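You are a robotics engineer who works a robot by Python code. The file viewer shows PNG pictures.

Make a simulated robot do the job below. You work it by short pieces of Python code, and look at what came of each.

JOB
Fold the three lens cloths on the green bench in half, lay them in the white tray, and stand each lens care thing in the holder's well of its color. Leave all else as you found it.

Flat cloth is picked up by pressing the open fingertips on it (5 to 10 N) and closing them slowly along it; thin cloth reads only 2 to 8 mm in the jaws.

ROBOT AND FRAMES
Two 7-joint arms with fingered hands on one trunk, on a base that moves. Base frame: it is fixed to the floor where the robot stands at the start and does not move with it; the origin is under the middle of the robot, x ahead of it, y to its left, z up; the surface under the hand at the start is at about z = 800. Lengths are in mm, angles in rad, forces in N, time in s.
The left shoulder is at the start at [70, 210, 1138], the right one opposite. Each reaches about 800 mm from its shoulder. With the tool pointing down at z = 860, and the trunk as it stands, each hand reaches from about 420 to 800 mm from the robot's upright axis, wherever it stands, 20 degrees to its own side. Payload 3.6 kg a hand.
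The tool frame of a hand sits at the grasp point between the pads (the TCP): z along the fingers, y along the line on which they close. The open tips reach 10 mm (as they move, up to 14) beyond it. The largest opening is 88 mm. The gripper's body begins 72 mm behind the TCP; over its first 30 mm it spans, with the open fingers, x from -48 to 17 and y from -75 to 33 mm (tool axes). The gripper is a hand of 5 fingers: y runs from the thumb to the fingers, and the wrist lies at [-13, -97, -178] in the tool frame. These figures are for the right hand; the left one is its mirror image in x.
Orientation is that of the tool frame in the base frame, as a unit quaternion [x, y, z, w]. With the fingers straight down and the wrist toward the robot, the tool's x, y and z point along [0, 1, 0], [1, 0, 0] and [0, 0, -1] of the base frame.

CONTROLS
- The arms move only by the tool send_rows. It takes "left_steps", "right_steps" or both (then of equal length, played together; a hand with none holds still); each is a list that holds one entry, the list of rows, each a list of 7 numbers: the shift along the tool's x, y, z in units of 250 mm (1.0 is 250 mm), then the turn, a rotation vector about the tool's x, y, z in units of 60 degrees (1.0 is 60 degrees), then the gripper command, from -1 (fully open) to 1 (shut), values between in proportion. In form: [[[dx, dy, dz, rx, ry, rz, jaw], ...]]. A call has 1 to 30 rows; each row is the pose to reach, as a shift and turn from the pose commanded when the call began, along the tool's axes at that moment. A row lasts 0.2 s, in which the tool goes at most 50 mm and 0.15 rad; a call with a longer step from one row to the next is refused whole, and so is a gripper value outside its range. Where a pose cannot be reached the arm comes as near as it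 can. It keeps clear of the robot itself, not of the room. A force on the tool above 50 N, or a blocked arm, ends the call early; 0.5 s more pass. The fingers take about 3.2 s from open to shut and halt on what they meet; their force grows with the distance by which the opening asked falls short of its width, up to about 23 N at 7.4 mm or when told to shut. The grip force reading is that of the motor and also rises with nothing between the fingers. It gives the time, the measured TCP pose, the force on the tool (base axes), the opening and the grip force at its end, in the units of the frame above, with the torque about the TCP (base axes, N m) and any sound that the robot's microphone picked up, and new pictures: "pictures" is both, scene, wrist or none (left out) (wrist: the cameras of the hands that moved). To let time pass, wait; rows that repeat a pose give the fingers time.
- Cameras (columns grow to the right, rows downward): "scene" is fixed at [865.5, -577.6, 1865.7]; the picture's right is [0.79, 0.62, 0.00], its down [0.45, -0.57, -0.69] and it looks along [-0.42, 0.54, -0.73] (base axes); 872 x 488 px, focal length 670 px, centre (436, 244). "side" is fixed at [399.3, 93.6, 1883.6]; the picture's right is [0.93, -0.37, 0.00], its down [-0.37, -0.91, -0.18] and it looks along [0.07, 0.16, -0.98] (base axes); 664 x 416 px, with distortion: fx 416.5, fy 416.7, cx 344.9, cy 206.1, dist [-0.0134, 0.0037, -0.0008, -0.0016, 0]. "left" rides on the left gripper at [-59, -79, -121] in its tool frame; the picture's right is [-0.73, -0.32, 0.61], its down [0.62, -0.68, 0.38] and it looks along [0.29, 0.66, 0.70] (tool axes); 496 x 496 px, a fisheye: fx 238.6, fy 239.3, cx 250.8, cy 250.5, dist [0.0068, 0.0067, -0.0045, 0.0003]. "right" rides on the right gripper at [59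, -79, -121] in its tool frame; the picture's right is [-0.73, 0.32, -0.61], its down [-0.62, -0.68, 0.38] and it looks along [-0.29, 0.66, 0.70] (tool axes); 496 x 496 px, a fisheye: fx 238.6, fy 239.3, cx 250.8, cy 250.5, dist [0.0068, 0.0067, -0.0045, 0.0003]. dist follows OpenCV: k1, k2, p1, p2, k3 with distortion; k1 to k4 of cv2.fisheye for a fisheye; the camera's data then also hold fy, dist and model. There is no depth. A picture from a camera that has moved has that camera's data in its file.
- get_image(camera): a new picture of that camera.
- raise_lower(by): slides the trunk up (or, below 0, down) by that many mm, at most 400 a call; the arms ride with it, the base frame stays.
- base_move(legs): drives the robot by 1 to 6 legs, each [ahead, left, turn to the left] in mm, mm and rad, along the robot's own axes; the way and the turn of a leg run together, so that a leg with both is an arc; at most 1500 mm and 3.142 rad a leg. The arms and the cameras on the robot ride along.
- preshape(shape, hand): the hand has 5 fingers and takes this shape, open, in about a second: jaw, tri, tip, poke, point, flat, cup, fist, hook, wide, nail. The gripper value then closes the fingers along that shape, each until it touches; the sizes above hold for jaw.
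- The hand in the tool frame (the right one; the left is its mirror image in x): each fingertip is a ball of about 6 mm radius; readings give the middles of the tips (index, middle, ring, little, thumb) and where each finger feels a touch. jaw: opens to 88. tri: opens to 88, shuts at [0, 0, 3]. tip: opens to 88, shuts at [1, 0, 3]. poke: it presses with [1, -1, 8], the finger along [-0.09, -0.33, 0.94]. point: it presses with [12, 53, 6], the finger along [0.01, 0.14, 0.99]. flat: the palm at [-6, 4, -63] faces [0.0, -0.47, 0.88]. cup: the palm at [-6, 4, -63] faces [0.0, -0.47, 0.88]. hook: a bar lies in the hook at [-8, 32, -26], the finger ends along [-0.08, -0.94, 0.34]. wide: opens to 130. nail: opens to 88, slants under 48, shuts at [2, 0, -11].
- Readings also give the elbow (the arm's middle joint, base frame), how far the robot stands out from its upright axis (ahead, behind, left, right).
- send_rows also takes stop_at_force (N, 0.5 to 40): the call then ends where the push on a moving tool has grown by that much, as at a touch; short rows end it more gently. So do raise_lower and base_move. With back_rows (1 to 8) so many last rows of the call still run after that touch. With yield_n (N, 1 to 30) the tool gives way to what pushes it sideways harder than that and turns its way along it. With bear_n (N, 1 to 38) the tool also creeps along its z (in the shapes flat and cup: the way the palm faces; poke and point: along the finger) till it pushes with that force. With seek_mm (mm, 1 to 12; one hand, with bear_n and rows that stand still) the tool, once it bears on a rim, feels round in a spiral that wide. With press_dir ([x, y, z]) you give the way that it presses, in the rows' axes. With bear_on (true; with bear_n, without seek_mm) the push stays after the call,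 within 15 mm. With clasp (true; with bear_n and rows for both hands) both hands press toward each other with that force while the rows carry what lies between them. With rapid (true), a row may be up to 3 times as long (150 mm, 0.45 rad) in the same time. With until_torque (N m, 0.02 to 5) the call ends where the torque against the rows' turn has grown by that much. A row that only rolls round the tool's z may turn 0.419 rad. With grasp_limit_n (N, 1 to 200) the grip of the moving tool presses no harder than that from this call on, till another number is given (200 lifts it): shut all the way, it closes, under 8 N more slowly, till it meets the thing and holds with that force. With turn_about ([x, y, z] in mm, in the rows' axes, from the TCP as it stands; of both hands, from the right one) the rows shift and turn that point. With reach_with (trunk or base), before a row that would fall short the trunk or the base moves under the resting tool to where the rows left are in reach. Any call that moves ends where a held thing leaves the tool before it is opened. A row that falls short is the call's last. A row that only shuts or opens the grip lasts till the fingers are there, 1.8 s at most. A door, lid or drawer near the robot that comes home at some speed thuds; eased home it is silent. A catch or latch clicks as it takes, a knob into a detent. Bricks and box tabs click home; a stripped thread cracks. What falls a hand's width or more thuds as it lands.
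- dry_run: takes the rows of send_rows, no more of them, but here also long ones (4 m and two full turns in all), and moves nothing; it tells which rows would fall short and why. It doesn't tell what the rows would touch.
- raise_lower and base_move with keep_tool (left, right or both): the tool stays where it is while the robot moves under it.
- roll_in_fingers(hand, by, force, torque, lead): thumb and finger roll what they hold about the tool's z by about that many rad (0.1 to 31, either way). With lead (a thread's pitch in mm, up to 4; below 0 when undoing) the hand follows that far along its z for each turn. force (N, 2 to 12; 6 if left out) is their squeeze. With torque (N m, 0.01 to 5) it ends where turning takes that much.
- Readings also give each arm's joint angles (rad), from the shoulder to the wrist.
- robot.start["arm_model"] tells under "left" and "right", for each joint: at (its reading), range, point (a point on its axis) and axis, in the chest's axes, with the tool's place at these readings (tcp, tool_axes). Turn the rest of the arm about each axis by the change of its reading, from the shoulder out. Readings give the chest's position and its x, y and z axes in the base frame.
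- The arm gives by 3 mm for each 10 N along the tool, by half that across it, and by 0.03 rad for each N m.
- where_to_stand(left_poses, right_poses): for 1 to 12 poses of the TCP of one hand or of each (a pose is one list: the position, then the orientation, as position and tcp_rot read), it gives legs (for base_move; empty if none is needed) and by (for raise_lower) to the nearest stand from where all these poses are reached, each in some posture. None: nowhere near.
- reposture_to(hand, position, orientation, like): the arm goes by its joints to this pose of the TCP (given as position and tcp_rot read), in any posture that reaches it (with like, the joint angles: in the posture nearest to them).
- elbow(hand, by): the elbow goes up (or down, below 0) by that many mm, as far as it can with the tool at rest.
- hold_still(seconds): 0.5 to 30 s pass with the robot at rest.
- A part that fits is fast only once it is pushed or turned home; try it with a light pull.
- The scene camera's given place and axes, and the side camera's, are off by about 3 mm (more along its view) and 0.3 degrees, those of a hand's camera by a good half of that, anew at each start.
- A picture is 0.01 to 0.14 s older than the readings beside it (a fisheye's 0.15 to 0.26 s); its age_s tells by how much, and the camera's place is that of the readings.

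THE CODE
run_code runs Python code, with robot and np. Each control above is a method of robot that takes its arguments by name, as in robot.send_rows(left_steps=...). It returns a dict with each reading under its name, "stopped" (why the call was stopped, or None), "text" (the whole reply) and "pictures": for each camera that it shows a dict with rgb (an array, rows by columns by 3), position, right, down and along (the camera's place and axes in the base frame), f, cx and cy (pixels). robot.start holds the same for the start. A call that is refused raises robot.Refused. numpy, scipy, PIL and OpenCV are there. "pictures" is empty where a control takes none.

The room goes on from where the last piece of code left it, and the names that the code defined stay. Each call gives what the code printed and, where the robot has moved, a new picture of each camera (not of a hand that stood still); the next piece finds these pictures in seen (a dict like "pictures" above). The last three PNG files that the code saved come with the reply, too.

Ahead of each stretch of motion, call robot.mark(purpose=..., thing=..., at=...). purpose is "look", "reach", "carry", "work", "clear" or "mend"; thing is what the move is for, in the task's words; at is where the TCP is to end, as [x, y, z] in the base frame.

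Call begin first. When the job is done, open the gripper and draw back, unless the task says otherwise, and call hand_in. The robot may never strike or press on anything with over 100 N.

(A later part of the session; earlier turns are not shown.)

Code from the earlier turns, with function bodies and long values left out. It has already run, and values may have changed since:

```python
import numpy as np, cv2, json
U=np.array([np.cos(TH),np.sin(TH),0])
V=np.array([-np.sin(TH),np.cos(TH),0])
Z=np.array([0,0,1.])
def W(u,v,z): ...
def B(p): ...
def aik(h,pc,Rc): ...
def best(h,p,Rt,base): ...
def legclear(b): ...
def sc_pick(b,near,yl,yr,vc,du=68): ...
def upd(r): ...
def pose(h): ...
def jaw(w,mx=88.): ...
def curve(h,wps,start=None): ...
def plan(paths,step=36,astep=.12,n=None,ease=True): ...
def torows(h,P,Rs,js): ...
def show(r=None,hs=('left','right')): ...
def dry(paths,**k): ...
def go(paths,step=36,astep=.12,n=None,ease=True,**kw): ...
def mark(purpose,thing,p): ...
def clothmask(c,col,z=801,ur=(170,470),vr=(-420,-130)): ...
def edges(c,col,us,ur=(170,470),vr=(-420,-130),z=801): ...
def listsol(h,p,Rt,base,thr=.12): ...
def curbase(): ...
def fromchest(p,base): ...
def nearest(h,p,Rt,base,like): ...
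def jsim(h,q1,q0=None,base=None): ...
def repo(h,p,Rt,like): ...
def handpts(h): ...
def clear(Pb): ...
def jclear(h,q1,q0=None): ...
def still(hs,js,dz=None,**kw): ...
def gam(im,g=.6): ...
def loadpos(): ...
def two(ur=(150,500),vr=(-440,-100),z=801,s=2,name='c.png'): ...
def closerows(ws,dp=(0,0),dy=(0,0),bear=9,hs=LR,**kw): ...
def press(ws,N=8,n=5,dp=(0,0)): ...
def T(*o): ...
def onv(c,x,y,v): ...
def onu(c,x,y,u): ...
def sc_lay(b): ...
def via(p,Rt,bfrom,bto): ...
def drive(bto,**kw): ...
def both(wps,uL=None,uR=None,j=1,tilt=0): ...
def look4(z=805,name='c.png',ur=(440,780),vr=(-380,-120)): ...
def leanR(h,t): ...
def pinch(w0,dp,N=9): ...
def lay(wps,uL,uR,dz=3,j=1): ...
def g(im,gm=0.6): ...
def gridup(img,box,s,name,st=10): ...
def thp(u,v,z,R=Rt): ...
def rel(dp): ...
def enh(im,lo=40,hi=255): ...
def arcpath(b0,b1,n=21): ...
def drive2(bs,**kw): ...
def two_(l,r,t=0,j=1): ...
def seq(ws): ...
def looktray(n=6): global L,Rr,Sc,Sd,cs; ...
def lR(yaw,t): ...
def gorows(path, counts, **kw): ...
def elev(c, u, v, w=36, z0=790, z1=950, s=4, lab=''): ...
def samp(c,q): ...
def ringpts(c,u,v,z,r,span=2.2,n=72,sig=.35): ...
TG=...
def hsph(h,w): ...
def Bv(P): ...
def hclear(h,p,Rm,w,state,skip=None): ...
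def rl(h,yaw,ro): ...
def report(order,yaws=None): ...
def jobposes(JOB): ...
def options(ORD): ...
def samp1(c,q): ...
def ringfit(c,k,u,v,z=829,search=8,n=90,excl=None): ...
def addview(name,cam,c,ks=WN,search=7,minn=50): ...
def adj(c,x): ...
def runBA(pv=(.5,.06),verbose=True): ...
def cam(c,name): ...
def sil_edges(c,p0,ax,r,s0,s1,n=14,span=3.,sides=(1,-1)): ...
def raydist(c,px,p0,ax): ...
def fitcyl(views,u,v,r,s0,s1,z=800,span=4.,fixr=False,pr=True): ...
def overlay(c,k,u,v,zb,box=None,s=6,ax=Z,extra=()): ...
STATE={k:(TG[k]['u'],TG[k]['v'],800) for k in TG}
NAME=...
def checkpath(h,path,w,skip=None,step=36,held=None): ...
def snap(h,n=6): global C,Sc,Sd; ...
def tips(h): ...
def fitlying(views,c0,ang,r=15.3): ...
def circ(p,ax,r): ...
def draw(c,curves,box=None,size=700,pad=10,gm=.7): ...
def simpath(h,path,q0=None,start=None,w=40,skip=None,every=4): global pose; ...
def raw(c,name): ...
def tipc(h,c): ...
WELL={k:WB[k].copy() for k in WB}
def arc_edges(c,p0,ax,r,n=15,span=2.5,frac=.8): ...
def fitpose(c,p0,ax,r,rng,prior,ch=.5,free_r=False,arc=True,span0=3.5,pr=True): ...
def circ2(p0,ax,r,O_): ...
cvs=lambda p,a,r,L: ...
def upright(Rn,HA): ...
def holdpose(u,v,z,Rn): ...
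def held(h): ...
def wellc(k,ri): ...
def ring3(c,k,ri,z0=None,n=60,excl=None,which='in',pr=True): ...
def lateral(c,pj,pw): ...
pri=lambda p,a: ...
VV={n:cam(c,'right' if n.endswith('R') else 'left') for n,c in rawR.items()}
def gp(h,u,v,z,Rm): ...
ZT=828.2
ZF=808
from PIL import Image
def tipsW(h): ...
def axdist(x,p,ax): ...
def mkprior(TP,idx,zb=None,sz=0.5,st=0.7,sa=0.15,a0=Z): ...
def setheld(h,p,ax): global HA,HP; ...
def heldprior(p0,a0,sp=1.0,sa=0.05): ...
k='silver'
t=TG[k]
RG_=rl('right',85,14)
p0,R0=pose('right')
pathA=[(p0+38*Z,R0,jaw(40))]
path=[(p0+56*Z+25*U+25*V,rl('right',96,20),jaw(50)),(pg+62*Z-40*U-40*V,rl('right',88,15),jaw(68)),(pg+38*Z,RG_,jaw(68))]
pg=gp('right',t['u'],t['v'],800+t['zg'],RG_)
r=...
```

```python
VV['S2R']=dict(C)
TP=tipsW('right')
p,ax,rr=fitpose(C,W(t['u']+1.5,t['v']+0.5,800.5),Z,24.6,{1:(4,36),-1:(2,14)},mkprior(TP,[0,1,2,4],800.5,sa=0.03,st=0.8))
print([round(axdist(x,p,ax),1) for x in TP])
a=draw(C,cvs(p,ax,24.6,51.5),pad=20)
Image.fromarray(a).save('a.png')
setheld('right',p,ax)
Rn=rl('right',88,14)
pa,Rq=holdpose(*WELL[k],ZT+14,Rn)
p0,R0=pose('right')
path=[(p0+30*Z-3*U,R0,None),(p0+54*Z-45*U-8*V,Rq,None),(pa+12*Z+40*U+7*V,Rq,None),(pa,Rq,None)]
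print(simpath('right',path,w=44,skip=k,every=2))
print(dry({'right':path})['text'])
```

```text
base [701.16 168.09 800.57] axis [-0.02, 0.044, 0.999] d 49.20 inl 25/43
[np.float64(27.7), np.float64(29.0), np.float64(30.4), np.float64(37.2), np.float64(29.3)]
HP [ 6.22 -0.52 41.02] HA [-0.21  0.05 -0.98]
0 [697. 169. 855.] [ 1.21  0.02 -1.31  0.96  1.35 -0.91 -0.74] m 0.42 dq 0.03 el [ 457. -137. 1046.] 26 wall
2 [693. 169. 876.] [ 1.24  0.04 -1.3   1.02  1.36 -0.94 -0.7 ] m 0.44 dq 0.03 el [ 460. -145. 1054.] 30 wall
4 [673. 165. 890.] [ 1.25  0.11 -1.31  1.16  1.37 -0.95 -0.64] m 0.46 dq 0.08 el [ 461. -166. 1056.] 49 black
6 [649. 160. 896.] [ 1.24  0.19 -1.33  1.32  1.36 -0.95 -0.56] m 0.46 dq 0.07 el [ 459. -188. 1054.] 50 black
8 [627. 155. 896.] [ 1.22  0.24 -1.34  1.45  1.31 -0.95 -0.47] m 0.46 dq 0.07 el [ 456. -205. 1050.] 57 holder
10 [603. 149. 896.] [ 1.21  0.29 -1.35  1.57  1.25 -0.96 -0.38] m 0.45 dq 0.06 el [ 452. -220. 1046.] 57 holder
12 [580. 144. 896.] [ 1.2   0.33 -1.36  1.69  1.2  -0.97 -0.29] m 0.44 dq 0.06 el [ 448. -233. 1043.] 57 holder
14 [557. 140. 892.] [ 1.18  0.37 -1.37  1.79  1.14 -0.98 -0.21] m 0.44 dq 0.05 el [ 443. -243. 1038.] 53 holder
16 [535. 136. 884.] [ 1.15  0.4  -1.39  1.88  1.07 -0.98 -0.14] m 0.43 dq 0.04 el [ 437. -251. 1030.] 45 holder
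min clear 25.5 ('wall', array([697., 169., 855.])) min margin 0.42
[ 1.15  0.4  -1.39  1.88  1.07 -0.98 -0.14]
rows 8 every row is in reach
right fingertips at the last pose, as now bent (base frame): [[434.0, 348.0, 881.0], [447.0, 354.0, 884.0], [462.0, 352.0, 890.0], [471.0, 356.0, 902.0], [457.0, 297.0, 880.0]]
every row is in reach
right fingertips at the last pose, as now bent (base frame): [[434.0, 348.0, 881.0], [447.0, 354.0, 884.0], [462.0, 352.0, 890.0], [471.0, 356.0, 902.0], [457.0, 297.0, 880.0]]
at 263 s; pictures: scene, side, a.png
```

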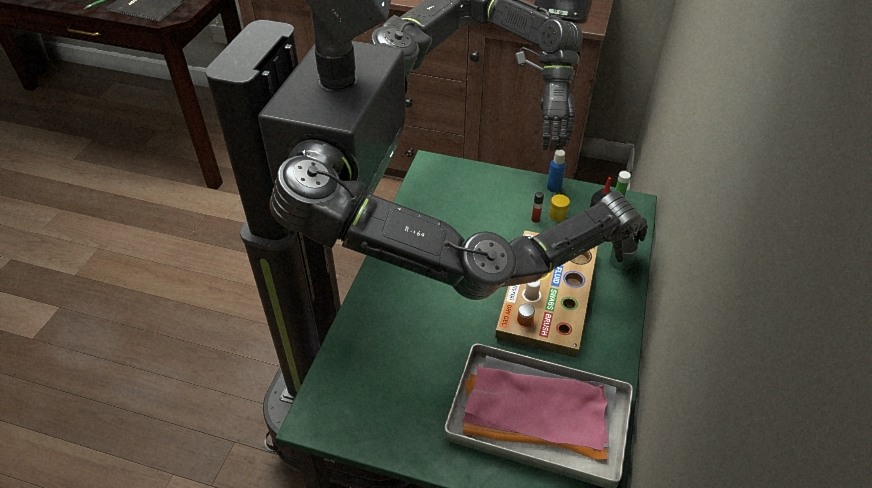

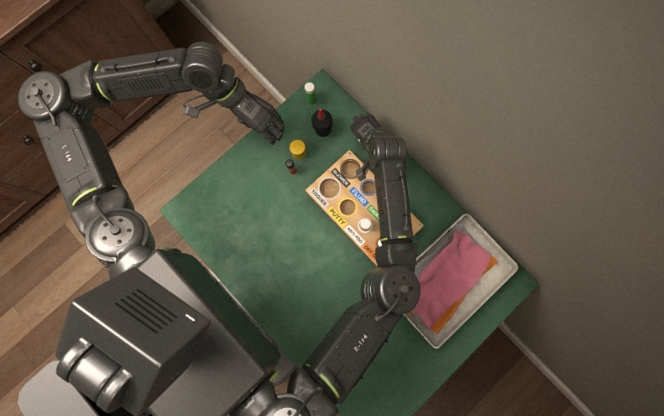

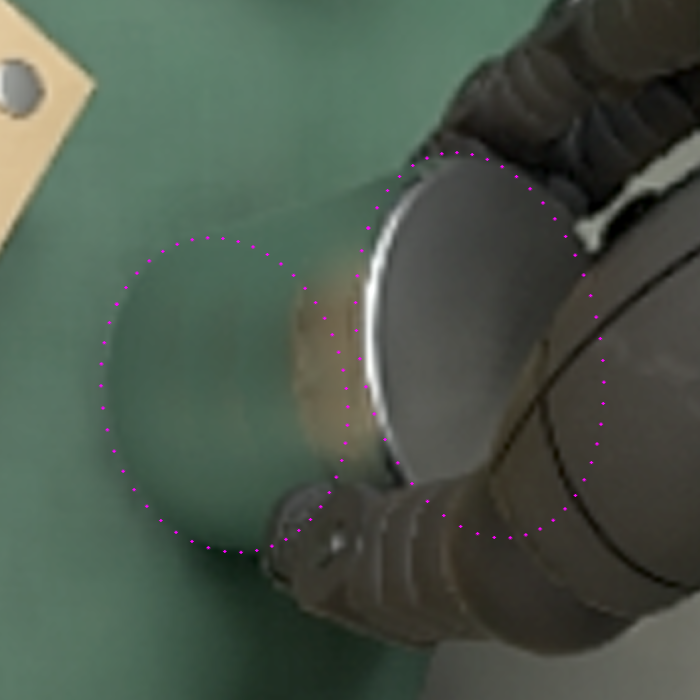

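```python
ax2=(-0.005*U+0.03*V+Z); ax2/=np.linalg.norm(ax2)
setheld('right',W(701.7,168.3,800.8),ax2)
pa,Rq=holdpose(*WELL[k],ZT+14,Rn)
path=[(p0+30*Z-3*U,R0,None),(p0+54*Z-45*U-8*V,Rq,None),(pa+12*Z+40*U+7*V,Rq,None),(pa,Rq,None)]
pf,_=holdpose(*WELL[k],ZF,Rn)
mark('carry',NAME[k],pf)
r=go({'right':path},step=22,astep=0.07)
show(r,hs=['right']); print(r['right_touch'],r['right_fingertips'])
snap('right',8)
ph,ah=held('right')
print('pred',B(ph),ah)
TP=tipsW('right')
def both(*ps):
    return lambda p,ax: np.concatenate([q(p,ax) for q in ps])
p,ax,_=fitpose(C,ph,ah,24.6,{1:(4,36),-1:(2,14)},both(heldprior(ph,ah,2.0,0.05),mkprior(TP,[0,1,2,4],None,st=0.8,sa=1)))
print([round(axdist(x,p,ax),1) for x in TP])
print(WELL[k])
o=ring3(C,k,25.4)
Image.fromarray(draw(C,cvs(p,ax,24.6,51.5)+wellc(k,25.4),pad=20)).save('a.png')
Image.fromarray(draw(C,[x[:1] for x in cvs(p,ax,24.6,51.5)+wellc(k,25.4)],box=(150,230,310,390))).save('b.png')
```

```text
HP [ 5.66 -0.26 40.93] HA [-0.23  0.03 -0.97]
t 265.6 stopped None base [93.24 46.44] 0.3 chest z 1146.9
right [533.45 136.08 882.9 ] yaw 88.0 z [0.231, 0.024, -0.973] F [ 0.29  1.28 -0.3 ] w 42.9 g 8.3 q [ 1.16  0.39 -1.41  1.89  1.05 -0.99 -0.11] el [ 439. -252. 1034.]
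[[4.0, 23.6, 2.8], [-8.6, 24.7, 1.1], [-21.1, 20.0, 0.2], None, [-1.1, -24.1, 2.3]] [[4.7, 28.1, 2.8], [-9.2, 29.7, 3.4], [-23.1, 24.1, -0.2], [-35.6, 24.1, -9.4], [0.4, -27.9, 1.7]]
pred [537.38 137.05 841.78] [ 0. -0.  1.]
  base [535.7  135.6  841.67] axis [0.034, 0.039, 0.999] d 49.20 inl 33/44
[np.float64(28.0), np.float64(29.1), np.float64(29.1), np.float64(35.5), np.float64(29.2)]
[537.58 137.2 ]
  ring 536.75 136.36 827.06 r 25.29 24 / 26
at 266 s; pictures: scene, right, side, a.png, b.png
```

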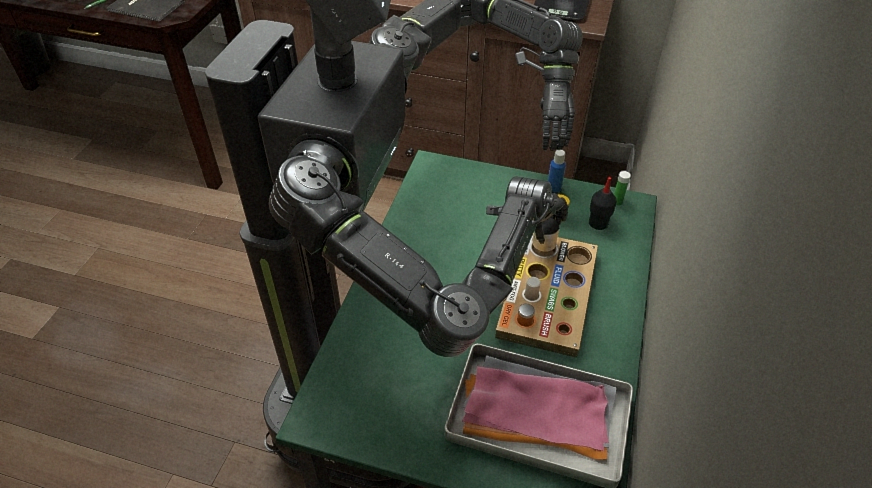

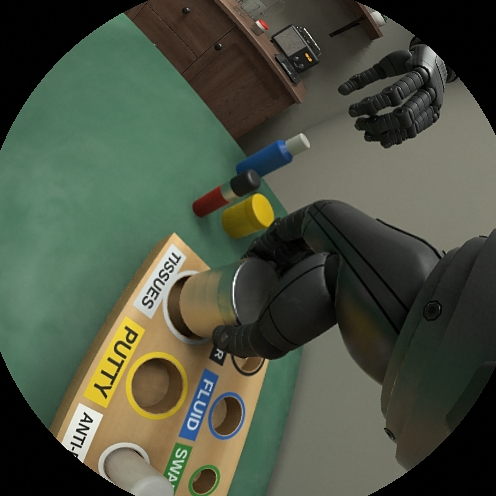

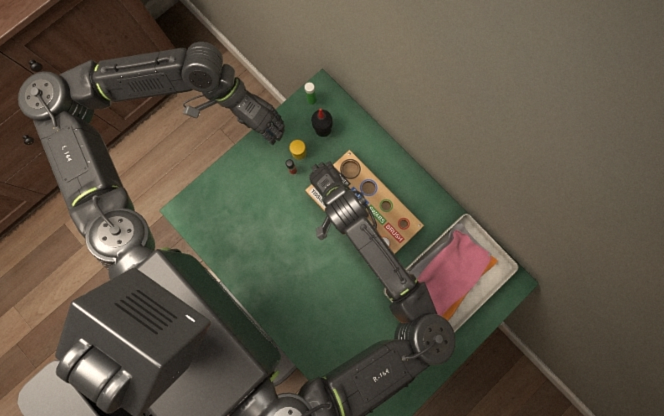

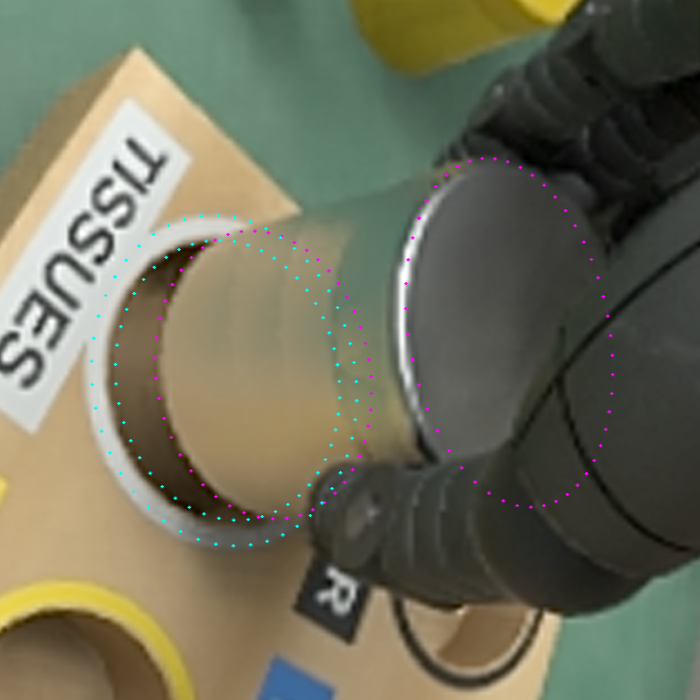

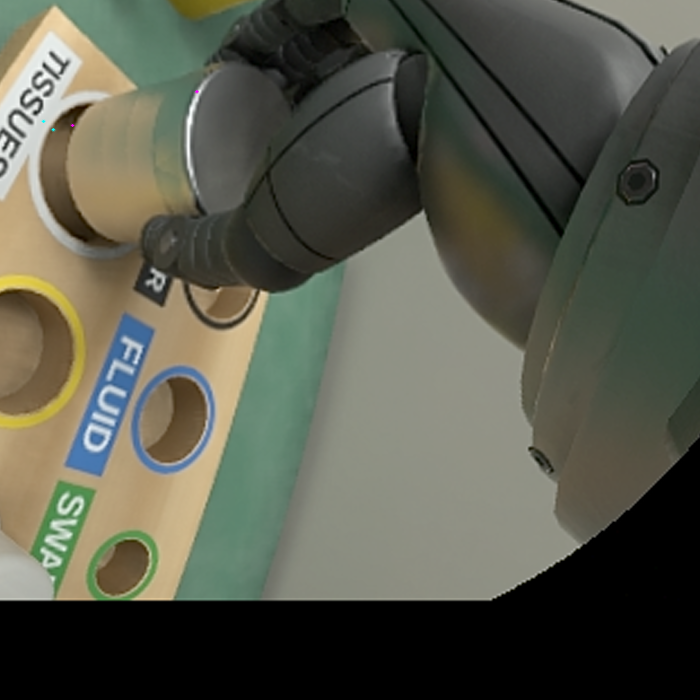

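```python
for sa,rg in [(0.01,{1:(2,20),-1:(2,12)}),(0.03,{1:(2,25),-1:(2,12)}),(0.003,{1:(2,12),-1:(2,12)})]:
    for rr in (24.3,24.6):
        p,ax,_=fitpose(C,ph,ah,rr,rg,both(heldprior(ph,ah,1.5,sa),mkprior(TP,[0,1,2,4],None,st=1.0,sa=1)))
        print('   ',rr,lateral(C,p,W(536.75,136.36,827.06)))
for z0 in (827.2,828.2): ring3(C,k,25.4,z0=z0)
p,ax,_=fitpose(C,ph,ah,24.5,{1:(2,20),-1:(2,12)},both(heldprior(ph,ah,1.5,0.01),mkprior(TP,[0,1,2,4],None,st=1.0,sa=1)))
Image.fromarray(draw(C,cvs(p,ax,24.5,51.5)+[circ(W(536.75,136.36,827.06),Z,25.3)],pad=12,size=900)).save('a.png')
```

```text
base [536.71 137.48 839.47] axis [0.001, -0.0, 1.0] d 48.59 inl 34/46
    24.3 (array([-0.65,  0.76]), np.float64(0.8798016609522229))
  base [537.71 138.34 837.93] axis [0.0, -0.001, 1.0] d 49.16 inl 34/47
    24.6 (array([-0.65,  0.76]), np.float64(0.8706006442689256))
  base [536.62 137.34 839.57] axis [0.003, 0.006, 1.0] d 48.59 inl 32/44
    24.3 (array([-0.65,  0.76]), np.float64(0.8256215822121972))
  base [537.82 138.39 837.86] axis [-0.005, 0.0, 1.0] d 49.17 inl 31/44
    24.6 (array([-0.65,  0.76]), np.float64(0.8361483429778229))
  base [536.65 137.39 839.62] axis [0.0, -0.0, 1.0] d 48.59 inl 34/46
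    24.3 (array([-0.65,  0.76]), np.float64(0.8488540162227398))
  base [537.56 138.17 838.26] axis [0.0, -0.0, 1.0] d 49.17 inl 30/45
    24.6 (array([-0.65,  0.76]), np.float64(0.8360003750243985))
  ring 536.75 136.35 827.08 r 25.30 23 / 26
  ring 536.75 136.36 827.06 r 25.29 24 / 26
  base [537.37 138.04 838.45] axis [0.001, -0.001, 1.0] d 48.97 inl 33/46
at 266 s; pictures: a.png
```

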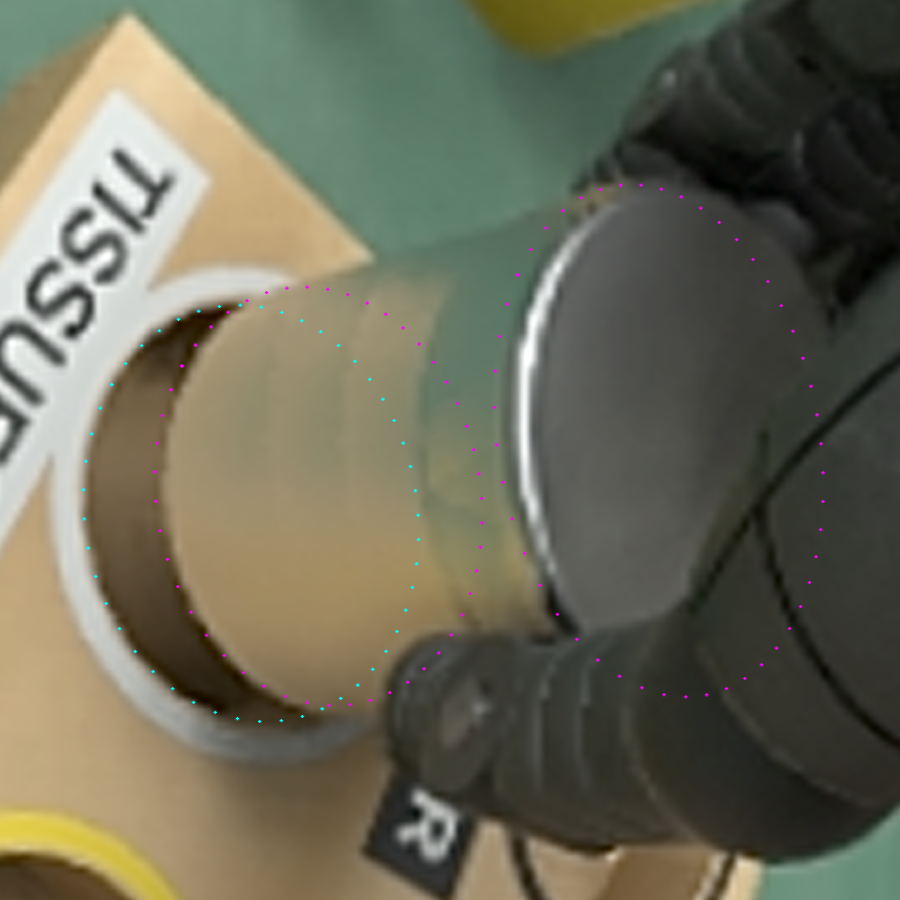

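```python
setheld('right',W(535.7,136.5,841.4),Z)
p0,R0=pose('right')
dl=1.1*U-0.2*V
r=go({'right':[(p0+dl-9*Z,R0,None),(p0+dl-(841.4-ZF+0.5)*Z,R0,None)]},n=10,ease=False,stop_at_force=4)
show(r,hs=['right'])
snap('right',4)
ph,ah=held('right'); print('pred base',B(ph))
Image.fromarray(draw(C,cvs(ph,ah,24.5,51.5)+wellc(k,25.4),pad=20)).save('a.png')
```

```text
HP [ 7.35 -0.89 40.9 ] HA [-0.23  0.03 -0.97]
t 268.2 stopped None base [93.24 46.44] 0.3 chest z 1147.0
right [534.27 135.43 849.7 ] yaw 88.0 z [0.231, 0.024, -0.973] F [0.9  1.47 0.9 ] w 42.9 g 9.4 q [ 1.1   0.39 -1.44  1.85  1.   -0.93 -0.14] el [ 431. -253. 1017.]
pred base [536.52 135.85 808.2 ]
at 268 s; pictures: scene, right, side, a.png
```

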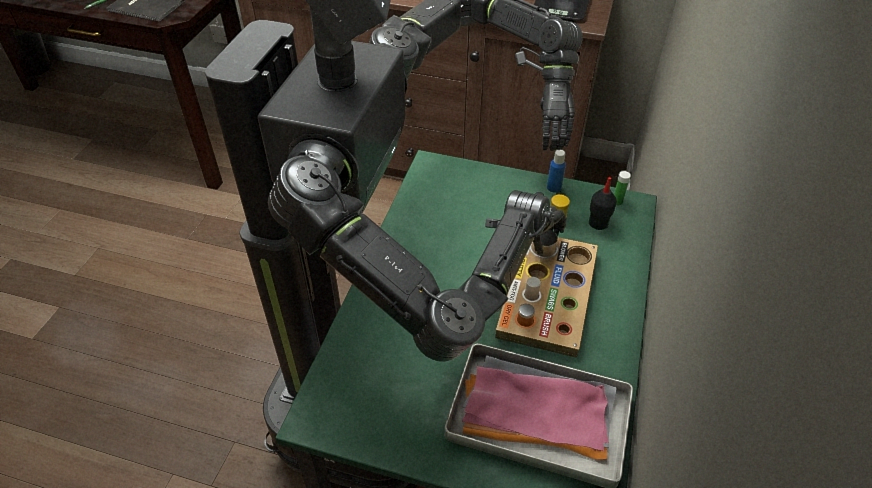

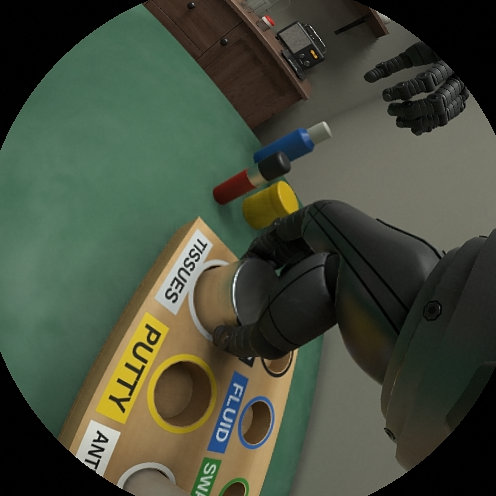

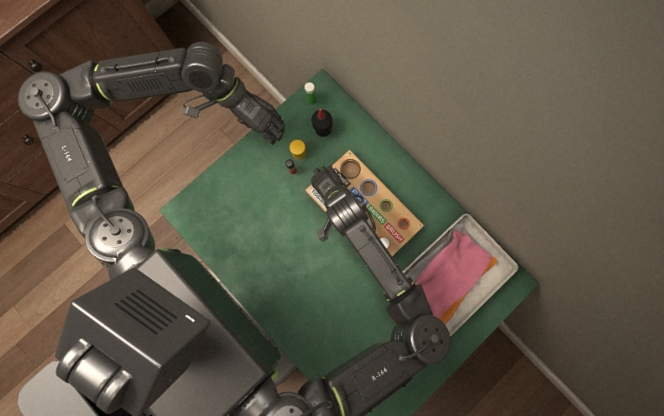

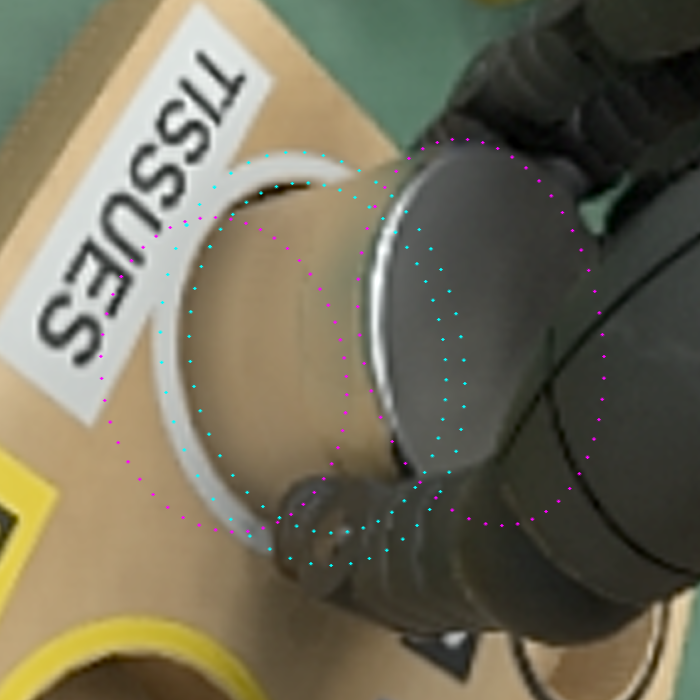

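```python
STATE['silver']=(*WELL['silver'],ZF)
VV['S3R']=dict(C)
snap('left',6); VV['P0L']=dict(C)
spec={'red':(9.55,6,40,['S1R','S2R','S3R','P0L']),'yellow':(19,4,32,['S1R','S2R','S3R','P0L']),'blue':(16.8,35,70,['S1R','S2R','S3R','P0L']),'black':(21.1,3,16,['S1R','S2R','P0L']),'green':(12,10,55,['P0L','sc'])}
for kk,(rr,s0,s1,vs) in spec.items():
    print(kk,np.round(STATE[kk],1))
    try: fitcyl([VV[x] for x in vs],STATE[kk][0],STATE[kk][1],rr,s0,s1)
    except Exception as e: print(e)
def allc(ks):
    out=[]
    for kk in ks:
        u,v,z=STATE[kk]
        for (a,b,rr) in TG[kk]['prof']:
            out+=cvs(W(u,v,z+a),Z,rr,b-a)
    return out
rem=['red','yellow','blue','black','green']
for i,n in enumerate(['S1R','S3R','P0L']):
    Image.fromarray(draw(VV[n],allc(rem if n!='S3R' else rem[:3]),pad=10,size=900)).save(f'v{i}.png')
```

```text
red [502.  244.1 800. ]
  u 502.62 v 243.67 d 19.65 inl 107 / 110
yellow [548.3 271.2 800. ]
  u 548.82 v 269.97 d 38.26 inl 74 / 109
blue [523.5 360.8 800. ]
  u 524.31 v 363.11 d 33.96 inl 90 / 111
black [639.2 270.8 800. ]
  u 639.87 v 272.37 d 42.05 inl 63 / 75
green [677.2 354.4 800. ]
  u 674.32 v 354.99 d 23.23 inl 47 / 51
at 268 s; pictures: v0.png, v1.png, v2.png
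```

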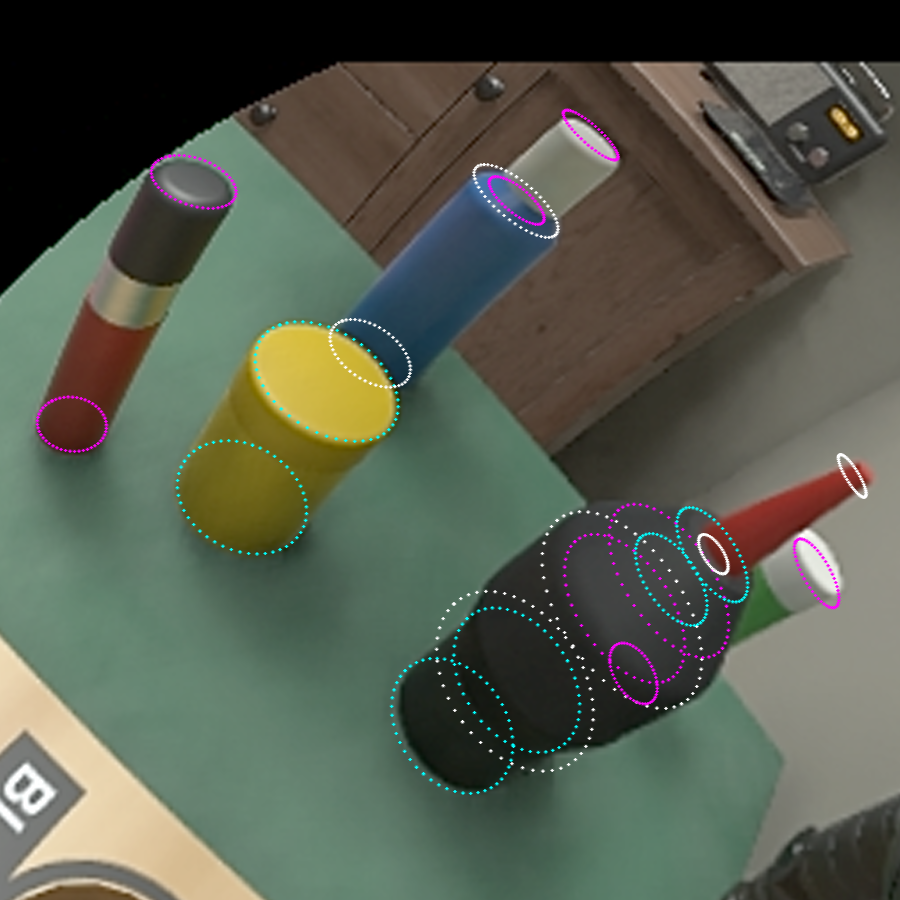

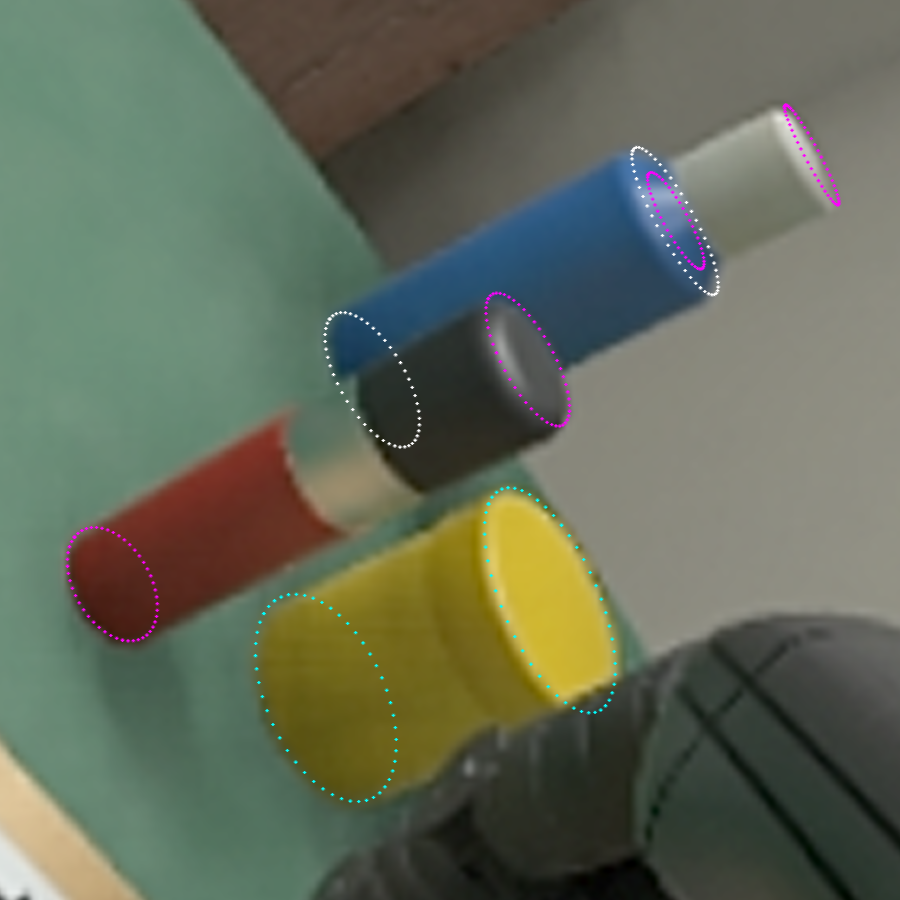

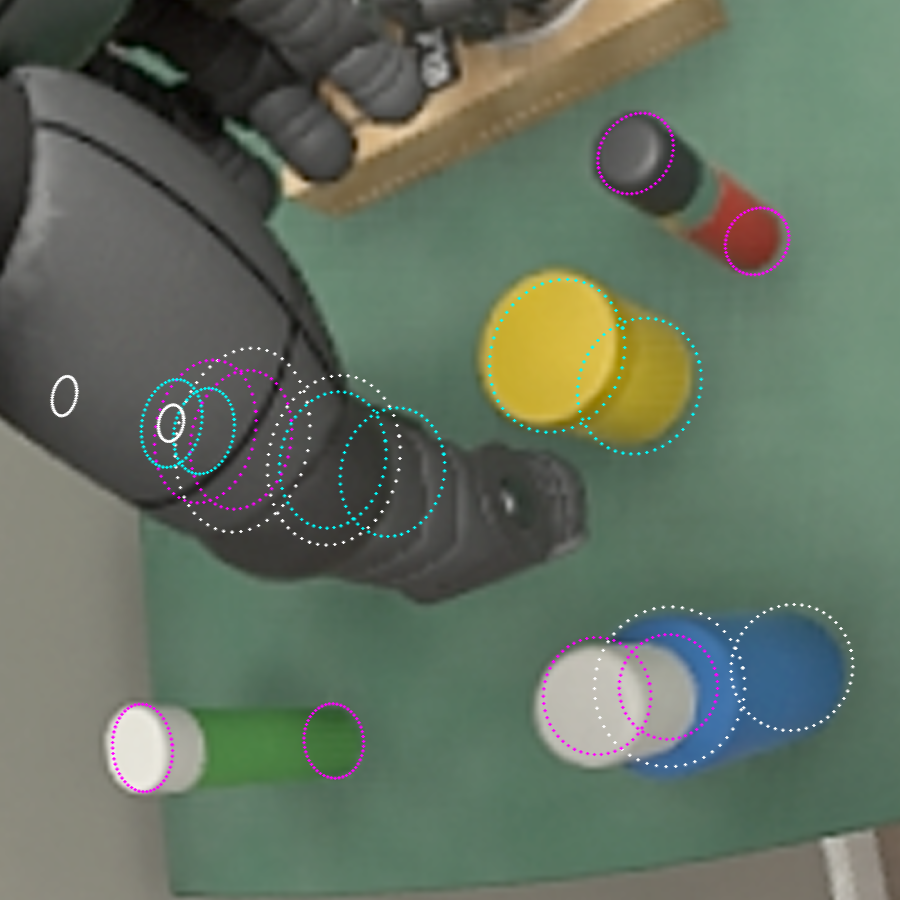

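```python
for kk,(u,v) in {'red':(502.8,243.9),'yellow':(549.2,270.1),'blue':(524.5,363.0),'black':(640.0,272.2),'green':(676.5,355.0)}.items():
    TG[kk]['u'],TG[kk]['v']=u,v; STATE[kk]=(u,v,800)
TG['black']['prof'][-1]=(96,138,5); TG['green']['prof']=[(0,83,12.7)]
S2=dict(STATE)
for kk,ros,yps,ypl in [('yellow',[0,10],[-100,-90,-80,-70,-60],[-80,-65,-50,-35]),('red',[0,10],[-100,-85,-70,-55],[-85,-65,-45]),('green',[0,10],[-75,-60,-45,-30],[-80,-65,-50,-35]),('black',[20,25,30],[-90,-75,-60],[-90,-75,-60]),('blue',[0,10],[-80,-60,-40],[-75,-55,-35])]:
    tt=TG[kk]
    for ro in ros:
        s=''
        for yaw in yps:
            R_=rl('left',yaw,ro); pg_=gp('left',tt['u'],tt['v'],800+tt['zg'],R_)
            c_=hclear('left',pg_,R_,tt['d']+17,S2,kk); b_=best('left',pg_,R_,curbase())
            s+=f' {yaw}:{c_[0]:.0f}{c_[1][:4]}/{b_[0]:.2f}'
        s+='  || '
        for yaw in ypl:
            R_=rl('left',yaw,ro); pw_=gp('left',*WELL[kk],ZF+tt['zg'],R_)
            c_=hclear('left',pw_,R_,tt['d']+12,S2,kk); b_=best('left',pw_,R_,curbase())
            s+=f' {yaw}:{c_[0]:.0f}{c_[1][:4]}/{b_[0]:.2f}'
        print(kk,ro,s)
    S2[kk]=(*WELL[kk],ZF)
p0,R0=pose('right')
pathA=[(p0+38*Z,R0,jaw(60))]
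pathR=[(W(505,95,925),rl('right',86,12),jaw(60)),(W(440,-80,960),rl('right',72,6),jaw(60)),(W(400,-260,965),rl('right',55,0),jaw(60))]
print(simpath('right',pathA+pathR,w=60,skip=None,every=4))
```

```text
yellow 0  -100:17red/0.46 -90:24red/0.54 -80:24blue/0.64 -70:18blac/0.63 -60:10blac/0.56  ||  -80:1whit/0.62 -65:5whit/0.53 -50:11hold/0.46 -35:11hold/0.41
yellow 10  -100:11red/0.58 -90:17red/0.64 -80:23blue/0.57 -70:22blac/0.50 -60:16blac/0.44  ||  -80:-0whit/0.51 -65:1whit/0.44 -50:9whit/0.40 -35:10hold/0.37
red 0  -100:36red/0.53 -85:36red/0.49 -70:36red/0.39 -55:36red/0.29  ||  -85:36hold/0.58 -65:36hold/0.61 -45:36hold/0.58
red 10  -100:36red/0.46 -85:36red/0.36 -70:36red/0.27 -55:36red/0.19  ||  -85:35hold/0.62 -65:35hold/0.60 -45:35hold/0.50
green 0  -75:28blac/0.39 -60:27wall/0.58 -45:24wall/0.69 -30:24wall/0.75  ||  -80:11red/0.70 -65:13red/0.73 -50:20red/0.68 -35:28red/0.59
green 10  -75:26blac/0.58 -60:33blac/0.70 -45:31wall/0.77 -30:29wall/0.72  ||  -80:10red/0.75 -65:11red/0.68 -50:17red/0.60 -35:26red/0.50
black 20  -90:1blac/0.71 -75:1blac/0.76 -60:1blac/0.66  ||  -90:30hold/0.69 -75:30hold/0.59 -60:30hold/0.53
black 25  -90:3blac/0.78 -75:3blac/0.70 -60:3blac/0.61  ||  -90:29hold/0.63 -75:29hold/0.54 -60:29hold/0.49
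black 30  -90:7blac/0.77 -75:7blac/0.65 -60:7blac/0.56  ||  -90:29hold/0.57 -75:29hold/0.50 -60:29hold/0.46
blue 0  -80:36blue/0.43 -60:36blue/0.56 -40:36blue/0.42  ||  -75:18blac/0.68 -55:25gree/0.68 -35:31gree/0.61
blue 10  -80:36blue/0.55 -60:36blue/0.43 -40:36blue/0.30  ||  -75:21gree/0.71 -55:24gree/0.63 -35:30gree/0.48
0 [534. 135. 861.] [ 1.1   0.39 -1.4   1.86  1.01 -0.97 -0.16] m 0.44 dq 0.04 el [ 431. -250. 1017.] 4 silver
4 [531. 132. 898.] [ 1.18  0.4  -1.38  1.91  1.08 -1.03 -0.11] m 0.38 dq 0.02 el [ 440. -253. 1040.] 31 silver
8 [505.  95. 925.] [ 1.24  0.52 -1.38  2.09  1.12 -1.09 -0.  ] m 0.32 dq 0.04 el [ 435. -287. 1061.] 57 silver
12 [487.  57. 938.] [ 1.27  0.66 -1.38  2.23  1.15 -1.09  0.08] m 0.28 dq 0.04 el [ 418. -324. 1076.] 75 white
16 [470.  14. 948.] [ 1.3   0.82 -1.37  2.35  1.21 -1.08  0.12] m 0.16 dq 0.04 el [ 391. -366. 1092.] 88 white
20 [454. -32. 956.] [ 1.32  1.01 -1.36  2.45  1.29 -1.04  0.11] m 0.06 dq 0.05 el [ 350. -406. 1107.] 93 white
24 [441. -77. 960.] [ 1.31  1.22 -1.33  2.52  1.39 -1.    0.03] m -0.01 dq 0.05 el [ 298. -439. 1119.] 108 orange
28 [ 429. -122.  962.] [ 1.2   1.43 -1.22  2.55  1.5  -0.96 -0.08] m -0.04 dq 0.05 el [ 239. -461. 1131.] 118 orange
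32 [ 418. -167.  964.] [ 0.36  1.73 -0.44  2.55  1.69 -0.76 -0.26] m -0.03 dq 0.16 el [ 180. -467. 1191.] 121 tray
36 [ 408. -213.  965.] [ 0.5   1.98 -0.71  2.51  1.99 -0.59 -0.57] m 0.01 dq 0.08 el [ 138. -452. 1248.] 123 tray
40 [ 400. -260.  965.] [ 0.66  2.08 -0.92  2.43  2.19 -0.62 -0.82] m 0.08 dq 0.06 el [ 104. -442. 1259.] 124 tray
min clear 3.5 ('silver', array([534., 135., 861.])) min margin -0.04
[ 0.66  2.08 -0.92  2.43  2.19 -0.62 -0.82]
at 268 s; pictures: none, as the robot has not moved
```

```python
pathR=[(W(525,90,930),rl('right',84,12),jaw(60)),(W(505,-120,975),rl('right',62,6),jaw(60)),(W(480,-390,985),rl('right',35,0),jaw(60))]
print(simpath('right',pathA+pathR,w=60,skip=None,every=4))
k='yellow'; t=TG[k]; RG_=rl('left',-80,0); pg=gp('left',t['u'],t['v'],800+t['zg'],RG_)
pl,Rl=pose('left')
pathL=[(pg+95*Z-8*U+4*V,RG_,jaw(57)),(pg+40*Z,RG_,jaw(57))]
print(simpath('left',pathL,w=57,skip=None,every=2))
print(dry({'right':pathA+pathR})['text']); print(dry({'left':pathL})['text'])
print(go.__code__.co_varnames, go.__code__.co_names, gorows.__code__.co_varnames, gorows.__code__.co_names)
```

```text
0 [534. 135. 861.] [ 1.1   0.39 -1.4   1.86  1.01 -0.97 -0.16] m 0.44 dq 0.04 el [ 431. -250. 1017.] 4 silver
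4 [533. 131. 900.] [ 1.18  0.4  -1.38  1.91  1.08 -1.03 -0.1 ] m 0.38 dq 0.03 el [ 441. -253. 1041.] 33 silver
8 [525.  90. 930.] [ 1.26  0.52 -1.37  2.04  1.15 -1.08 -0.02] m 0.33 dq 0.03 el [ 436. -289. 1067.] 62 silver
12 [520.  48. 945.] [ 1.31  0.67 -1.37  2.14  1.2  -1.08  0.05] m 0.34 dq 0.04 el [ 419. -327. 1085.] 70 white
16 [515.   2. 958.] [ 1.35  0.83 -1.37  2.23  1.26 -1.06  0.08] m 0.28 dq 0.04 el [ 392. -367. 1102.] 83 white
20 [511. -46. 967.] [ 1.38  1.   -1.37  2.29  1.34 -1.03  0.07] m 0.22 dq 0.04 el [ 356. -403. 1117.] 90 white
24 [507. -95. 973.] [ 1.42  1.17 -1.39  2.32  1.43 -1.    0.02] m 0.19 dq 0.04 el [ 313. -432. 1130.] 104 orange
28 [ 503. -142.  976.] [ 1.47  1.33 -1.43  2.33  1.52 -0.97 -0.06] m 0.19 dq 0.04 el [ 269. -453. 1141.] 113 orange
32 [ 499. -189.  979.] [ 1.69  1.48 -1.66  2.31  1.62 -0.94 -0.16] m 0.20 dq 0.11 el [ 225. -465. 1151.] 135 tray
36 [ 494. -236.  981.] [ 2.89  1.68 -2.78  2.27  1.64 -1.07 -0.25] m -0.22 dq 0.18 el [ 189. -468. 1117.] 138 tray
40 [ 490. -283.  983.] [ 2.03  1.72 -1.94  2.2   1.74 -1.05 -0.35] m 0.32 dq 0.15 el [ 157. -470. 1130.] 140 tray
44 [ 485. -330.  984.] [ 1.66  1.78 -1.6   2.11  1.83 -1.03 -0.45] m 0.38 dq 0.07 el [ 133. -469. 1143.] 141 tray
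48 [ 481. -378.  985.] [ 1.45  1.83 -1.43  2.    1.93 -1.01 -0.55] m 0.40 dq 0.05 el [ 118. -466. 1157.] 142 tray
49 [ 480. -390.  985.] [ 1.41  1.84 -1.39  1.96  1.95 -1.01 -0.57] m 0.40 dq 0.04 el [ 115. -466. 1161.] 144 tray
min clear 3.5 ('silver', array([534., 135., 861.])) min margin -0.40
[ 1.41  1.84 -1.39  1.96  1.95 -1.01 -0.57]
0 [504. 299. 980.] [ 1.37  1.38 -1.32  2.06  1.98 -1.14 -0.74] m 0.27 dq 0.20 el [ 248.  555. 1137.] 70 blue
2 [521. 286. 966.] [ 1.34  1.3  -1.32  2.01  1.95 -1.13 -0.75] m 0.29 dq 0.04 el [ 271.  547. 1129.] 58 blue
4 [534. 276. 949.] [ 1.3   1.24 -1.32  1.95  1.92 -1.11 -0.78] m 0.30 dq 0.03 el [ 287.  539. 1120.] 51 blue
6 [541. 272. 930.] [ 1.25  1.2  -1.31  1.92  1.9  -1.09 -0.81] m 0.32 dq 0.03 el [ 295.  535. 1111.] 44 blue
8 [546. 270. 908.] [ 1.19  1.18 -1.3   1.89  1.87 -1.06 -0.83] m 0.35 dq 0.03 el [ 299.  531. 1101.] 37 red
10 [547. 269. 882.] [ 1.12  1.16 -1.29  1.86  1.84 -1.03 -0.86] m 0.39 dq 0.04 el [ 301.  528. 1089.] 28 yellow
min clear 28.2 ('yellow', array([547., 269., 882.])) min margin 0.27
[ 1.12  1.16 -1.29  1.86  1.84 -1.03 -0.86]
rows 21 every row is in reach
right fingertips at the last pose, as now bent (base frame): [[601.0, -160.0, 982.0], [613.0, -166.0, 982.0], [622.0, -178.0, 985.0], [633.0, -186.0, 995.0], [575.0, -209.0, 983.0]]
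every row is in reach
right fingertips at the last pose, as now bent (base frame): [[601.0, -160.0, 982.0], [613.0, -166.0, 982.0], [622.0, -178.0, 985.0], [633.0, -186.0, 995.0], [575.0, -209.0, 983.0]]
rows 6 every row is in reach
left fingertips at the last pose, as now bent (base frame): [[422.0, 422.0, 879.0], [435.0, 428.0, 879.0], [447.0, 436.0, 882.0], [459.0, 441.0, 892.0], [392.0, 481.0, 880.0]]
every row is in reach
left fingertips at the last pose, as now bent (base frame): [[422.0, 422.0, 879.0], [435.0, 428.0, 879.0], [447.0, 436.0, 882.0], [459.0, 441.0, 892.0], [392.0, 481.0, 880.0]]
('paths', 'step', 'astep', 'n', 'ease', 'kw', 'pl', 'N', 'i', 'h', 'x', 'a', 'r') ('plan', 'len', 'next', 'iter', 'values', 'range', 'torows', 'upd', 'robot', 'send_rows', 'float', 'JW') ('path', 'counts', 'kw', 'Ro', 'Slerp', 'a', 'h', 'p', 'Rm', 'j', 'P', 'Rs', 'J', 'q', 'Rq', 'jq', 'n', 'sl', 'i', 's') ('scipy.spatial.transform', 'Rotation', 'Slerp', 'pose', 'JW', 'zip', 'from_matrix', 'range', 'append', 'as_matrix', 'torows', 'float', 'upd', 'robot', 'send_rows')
at 268 s; pictures: scene, side
```

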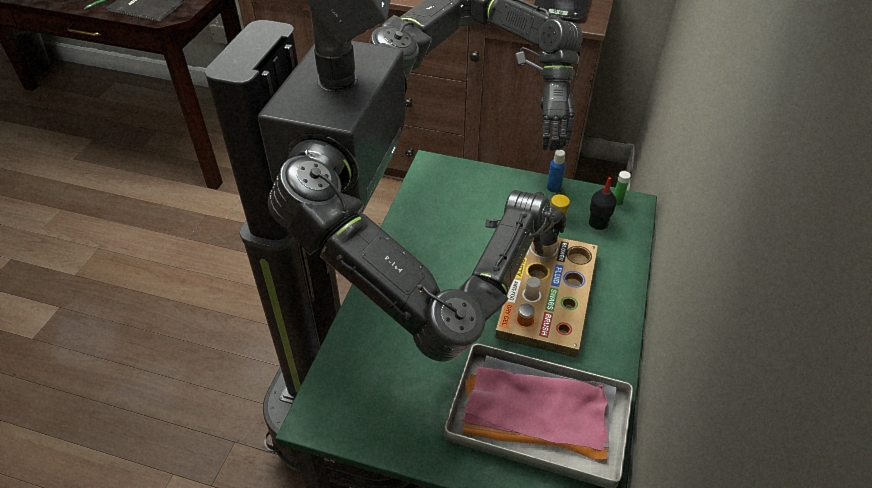

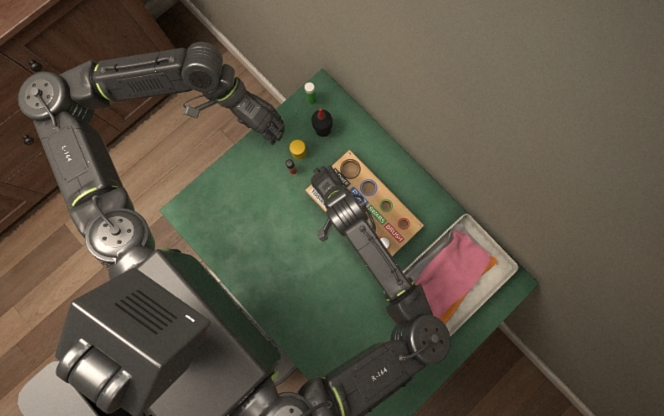

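```python
mark('clear',NAME['silver'],p0+38*Z)
r=still(['right'],[jaw(61)]); show(r,hs=['right'])
r=go({'right':pathA},n=4); show(r,hs=['right'])
mark('reach',NAME[k],pg)
r=go({'right':pathR,'left':pathL},step=34,astep=0.09); show(r)
snap('left',6)
VV['Y1L']=dict(C)
print(fitcyl([C],t['u'],t['v'],19.1,4,32,fixr=True))
Image.fromarray(draw(C,cvs(W(t['u'],t['v'],800),Z,19.1,36)+cvs(W(t['u'],t['v'],836),Z,20,12),pad=40)).save('a.png')
```

```text
t 269.4 stopped None base [93.24 46.44] 0.3 chest z 1146.9
right [534.2  135.78 849.5 ] yaw 88.0 z [0.231, 0.024, -0.973] F [0.41 0.48 0.5 ] w 60.4 g 0.1 q [ 1.1   0.39 -1.44  1.85  1.   -0.93 -0.14] el [ 432. -252. 1017.]
t 270.8 stopped None base [93.24 46.44] 0.3 chest z 1146.9
right [534.7  135.69 887.9 ] yaw 88.0 z [0.231, 0.024, -0.973] F [ 0.   0.  -1.2] w 60.1 g 0.2 q [ 1.16  0.39 -1.4   1.89  1.06 -1.   -0.12] el [ 439. -252. 1035.]
Traceback (most recent call last):
  File "code147", line 5, in <module>
    r=go({'right':pathR,'left':pathL},step=34,astep=0.09); show(r)
  File "code10", line 44, in go
    pl=plan(paths,step,astep,n,ease);N=len(next(iter(pl.values()))[0])
  File "code10", line 20, in plan
    seg=np.max([[max(np.linalg.norm(c[0][i+1]-c[0][i])/step,R.from_matrix(c[1][i+1]@c[1][i].T).magnitude()/astep,abs(c[2][i+1]-c[2][i])/.125,.3) for i in range(len(c[0])-1)] for c in C.values()],0)
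ValueError: setting an array element with a sequence. The requested array has an inhomogeneous shape after 1 dimensions. The detected shape was (2,) + inhomogeneous part.
at 271 s; pictures: scene, right, side
```

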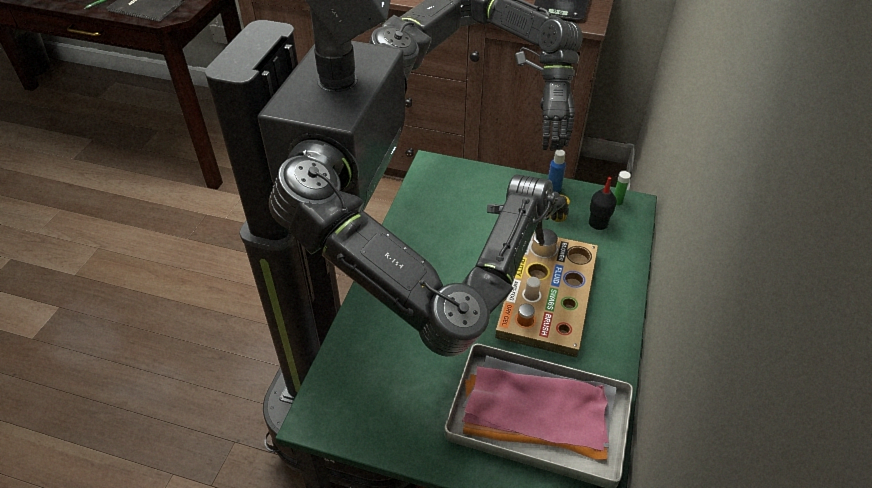

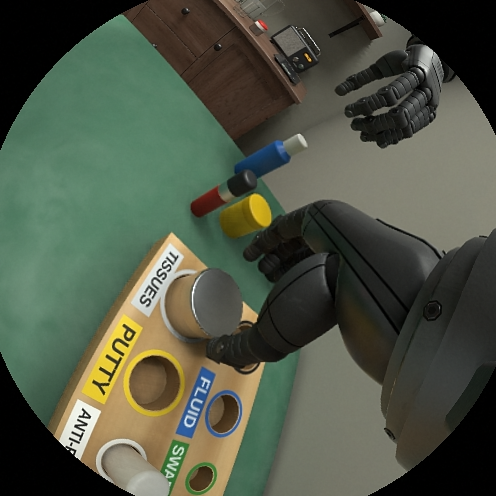

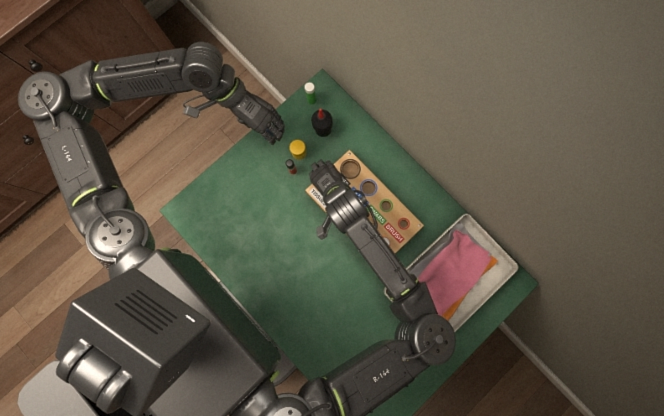

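```python
pathL=[(pl+0.2*(pg+95*Z-8*U+4*V-pl),Rl,jaw(55)),(pg+95*Z-8*U+4*V,RG_,jaw(57)),(pg+40*Z,RG_,jaw(57))]
r=go({'right':pathR,'left':pathL},step=34,astep=0.09); show(r)
snap('left',6)
VV['Y1L']=dict(C)
print(fitcyl([C],t['u'],t['v'],19.1,4,32,fixr=True))
Image.fromarray(draw(C,cvs(W(t['u'],t['v'],800),Z,19.1,36)+cvs(W(t['u'],t['v'],836),Z,20,12),pad=40)).save('a.png')
```

```text
t 275.7 stopped None base [93.24 46.44] 0.3 chest z 1148.1
left [547.38 268.77 881.7 ] yaw -79.8 z [-0.002, -0.002, -1.0] F [0.13 0.06 0.5 ] w 55.1 g 0.2 q [ 1.05  1.15 -1.21  1.86  1.82 -1.05 -0.86] el [ 297.  527. 1083.]
right [ 479.66 -391.25  984.8 ] yaw 35.0 z [0.004, 0.002, -1.0] F [ 1.54  0.36 -0.3 ] w 60.1 g 0.0 q [ 1.18  1.87 -1.22  1.97  2.02 -0.94 -0.62] el [ 114. -466. 1182.]
  u 548.41 v 271.48 d 38.20 inl 28 / 28
(np.float64(548.4056638066041), np.float64(271.4767035053215), np.float64(19.09988349295583))
at 276 s; pictures: scene, right, left, side, a.png
```

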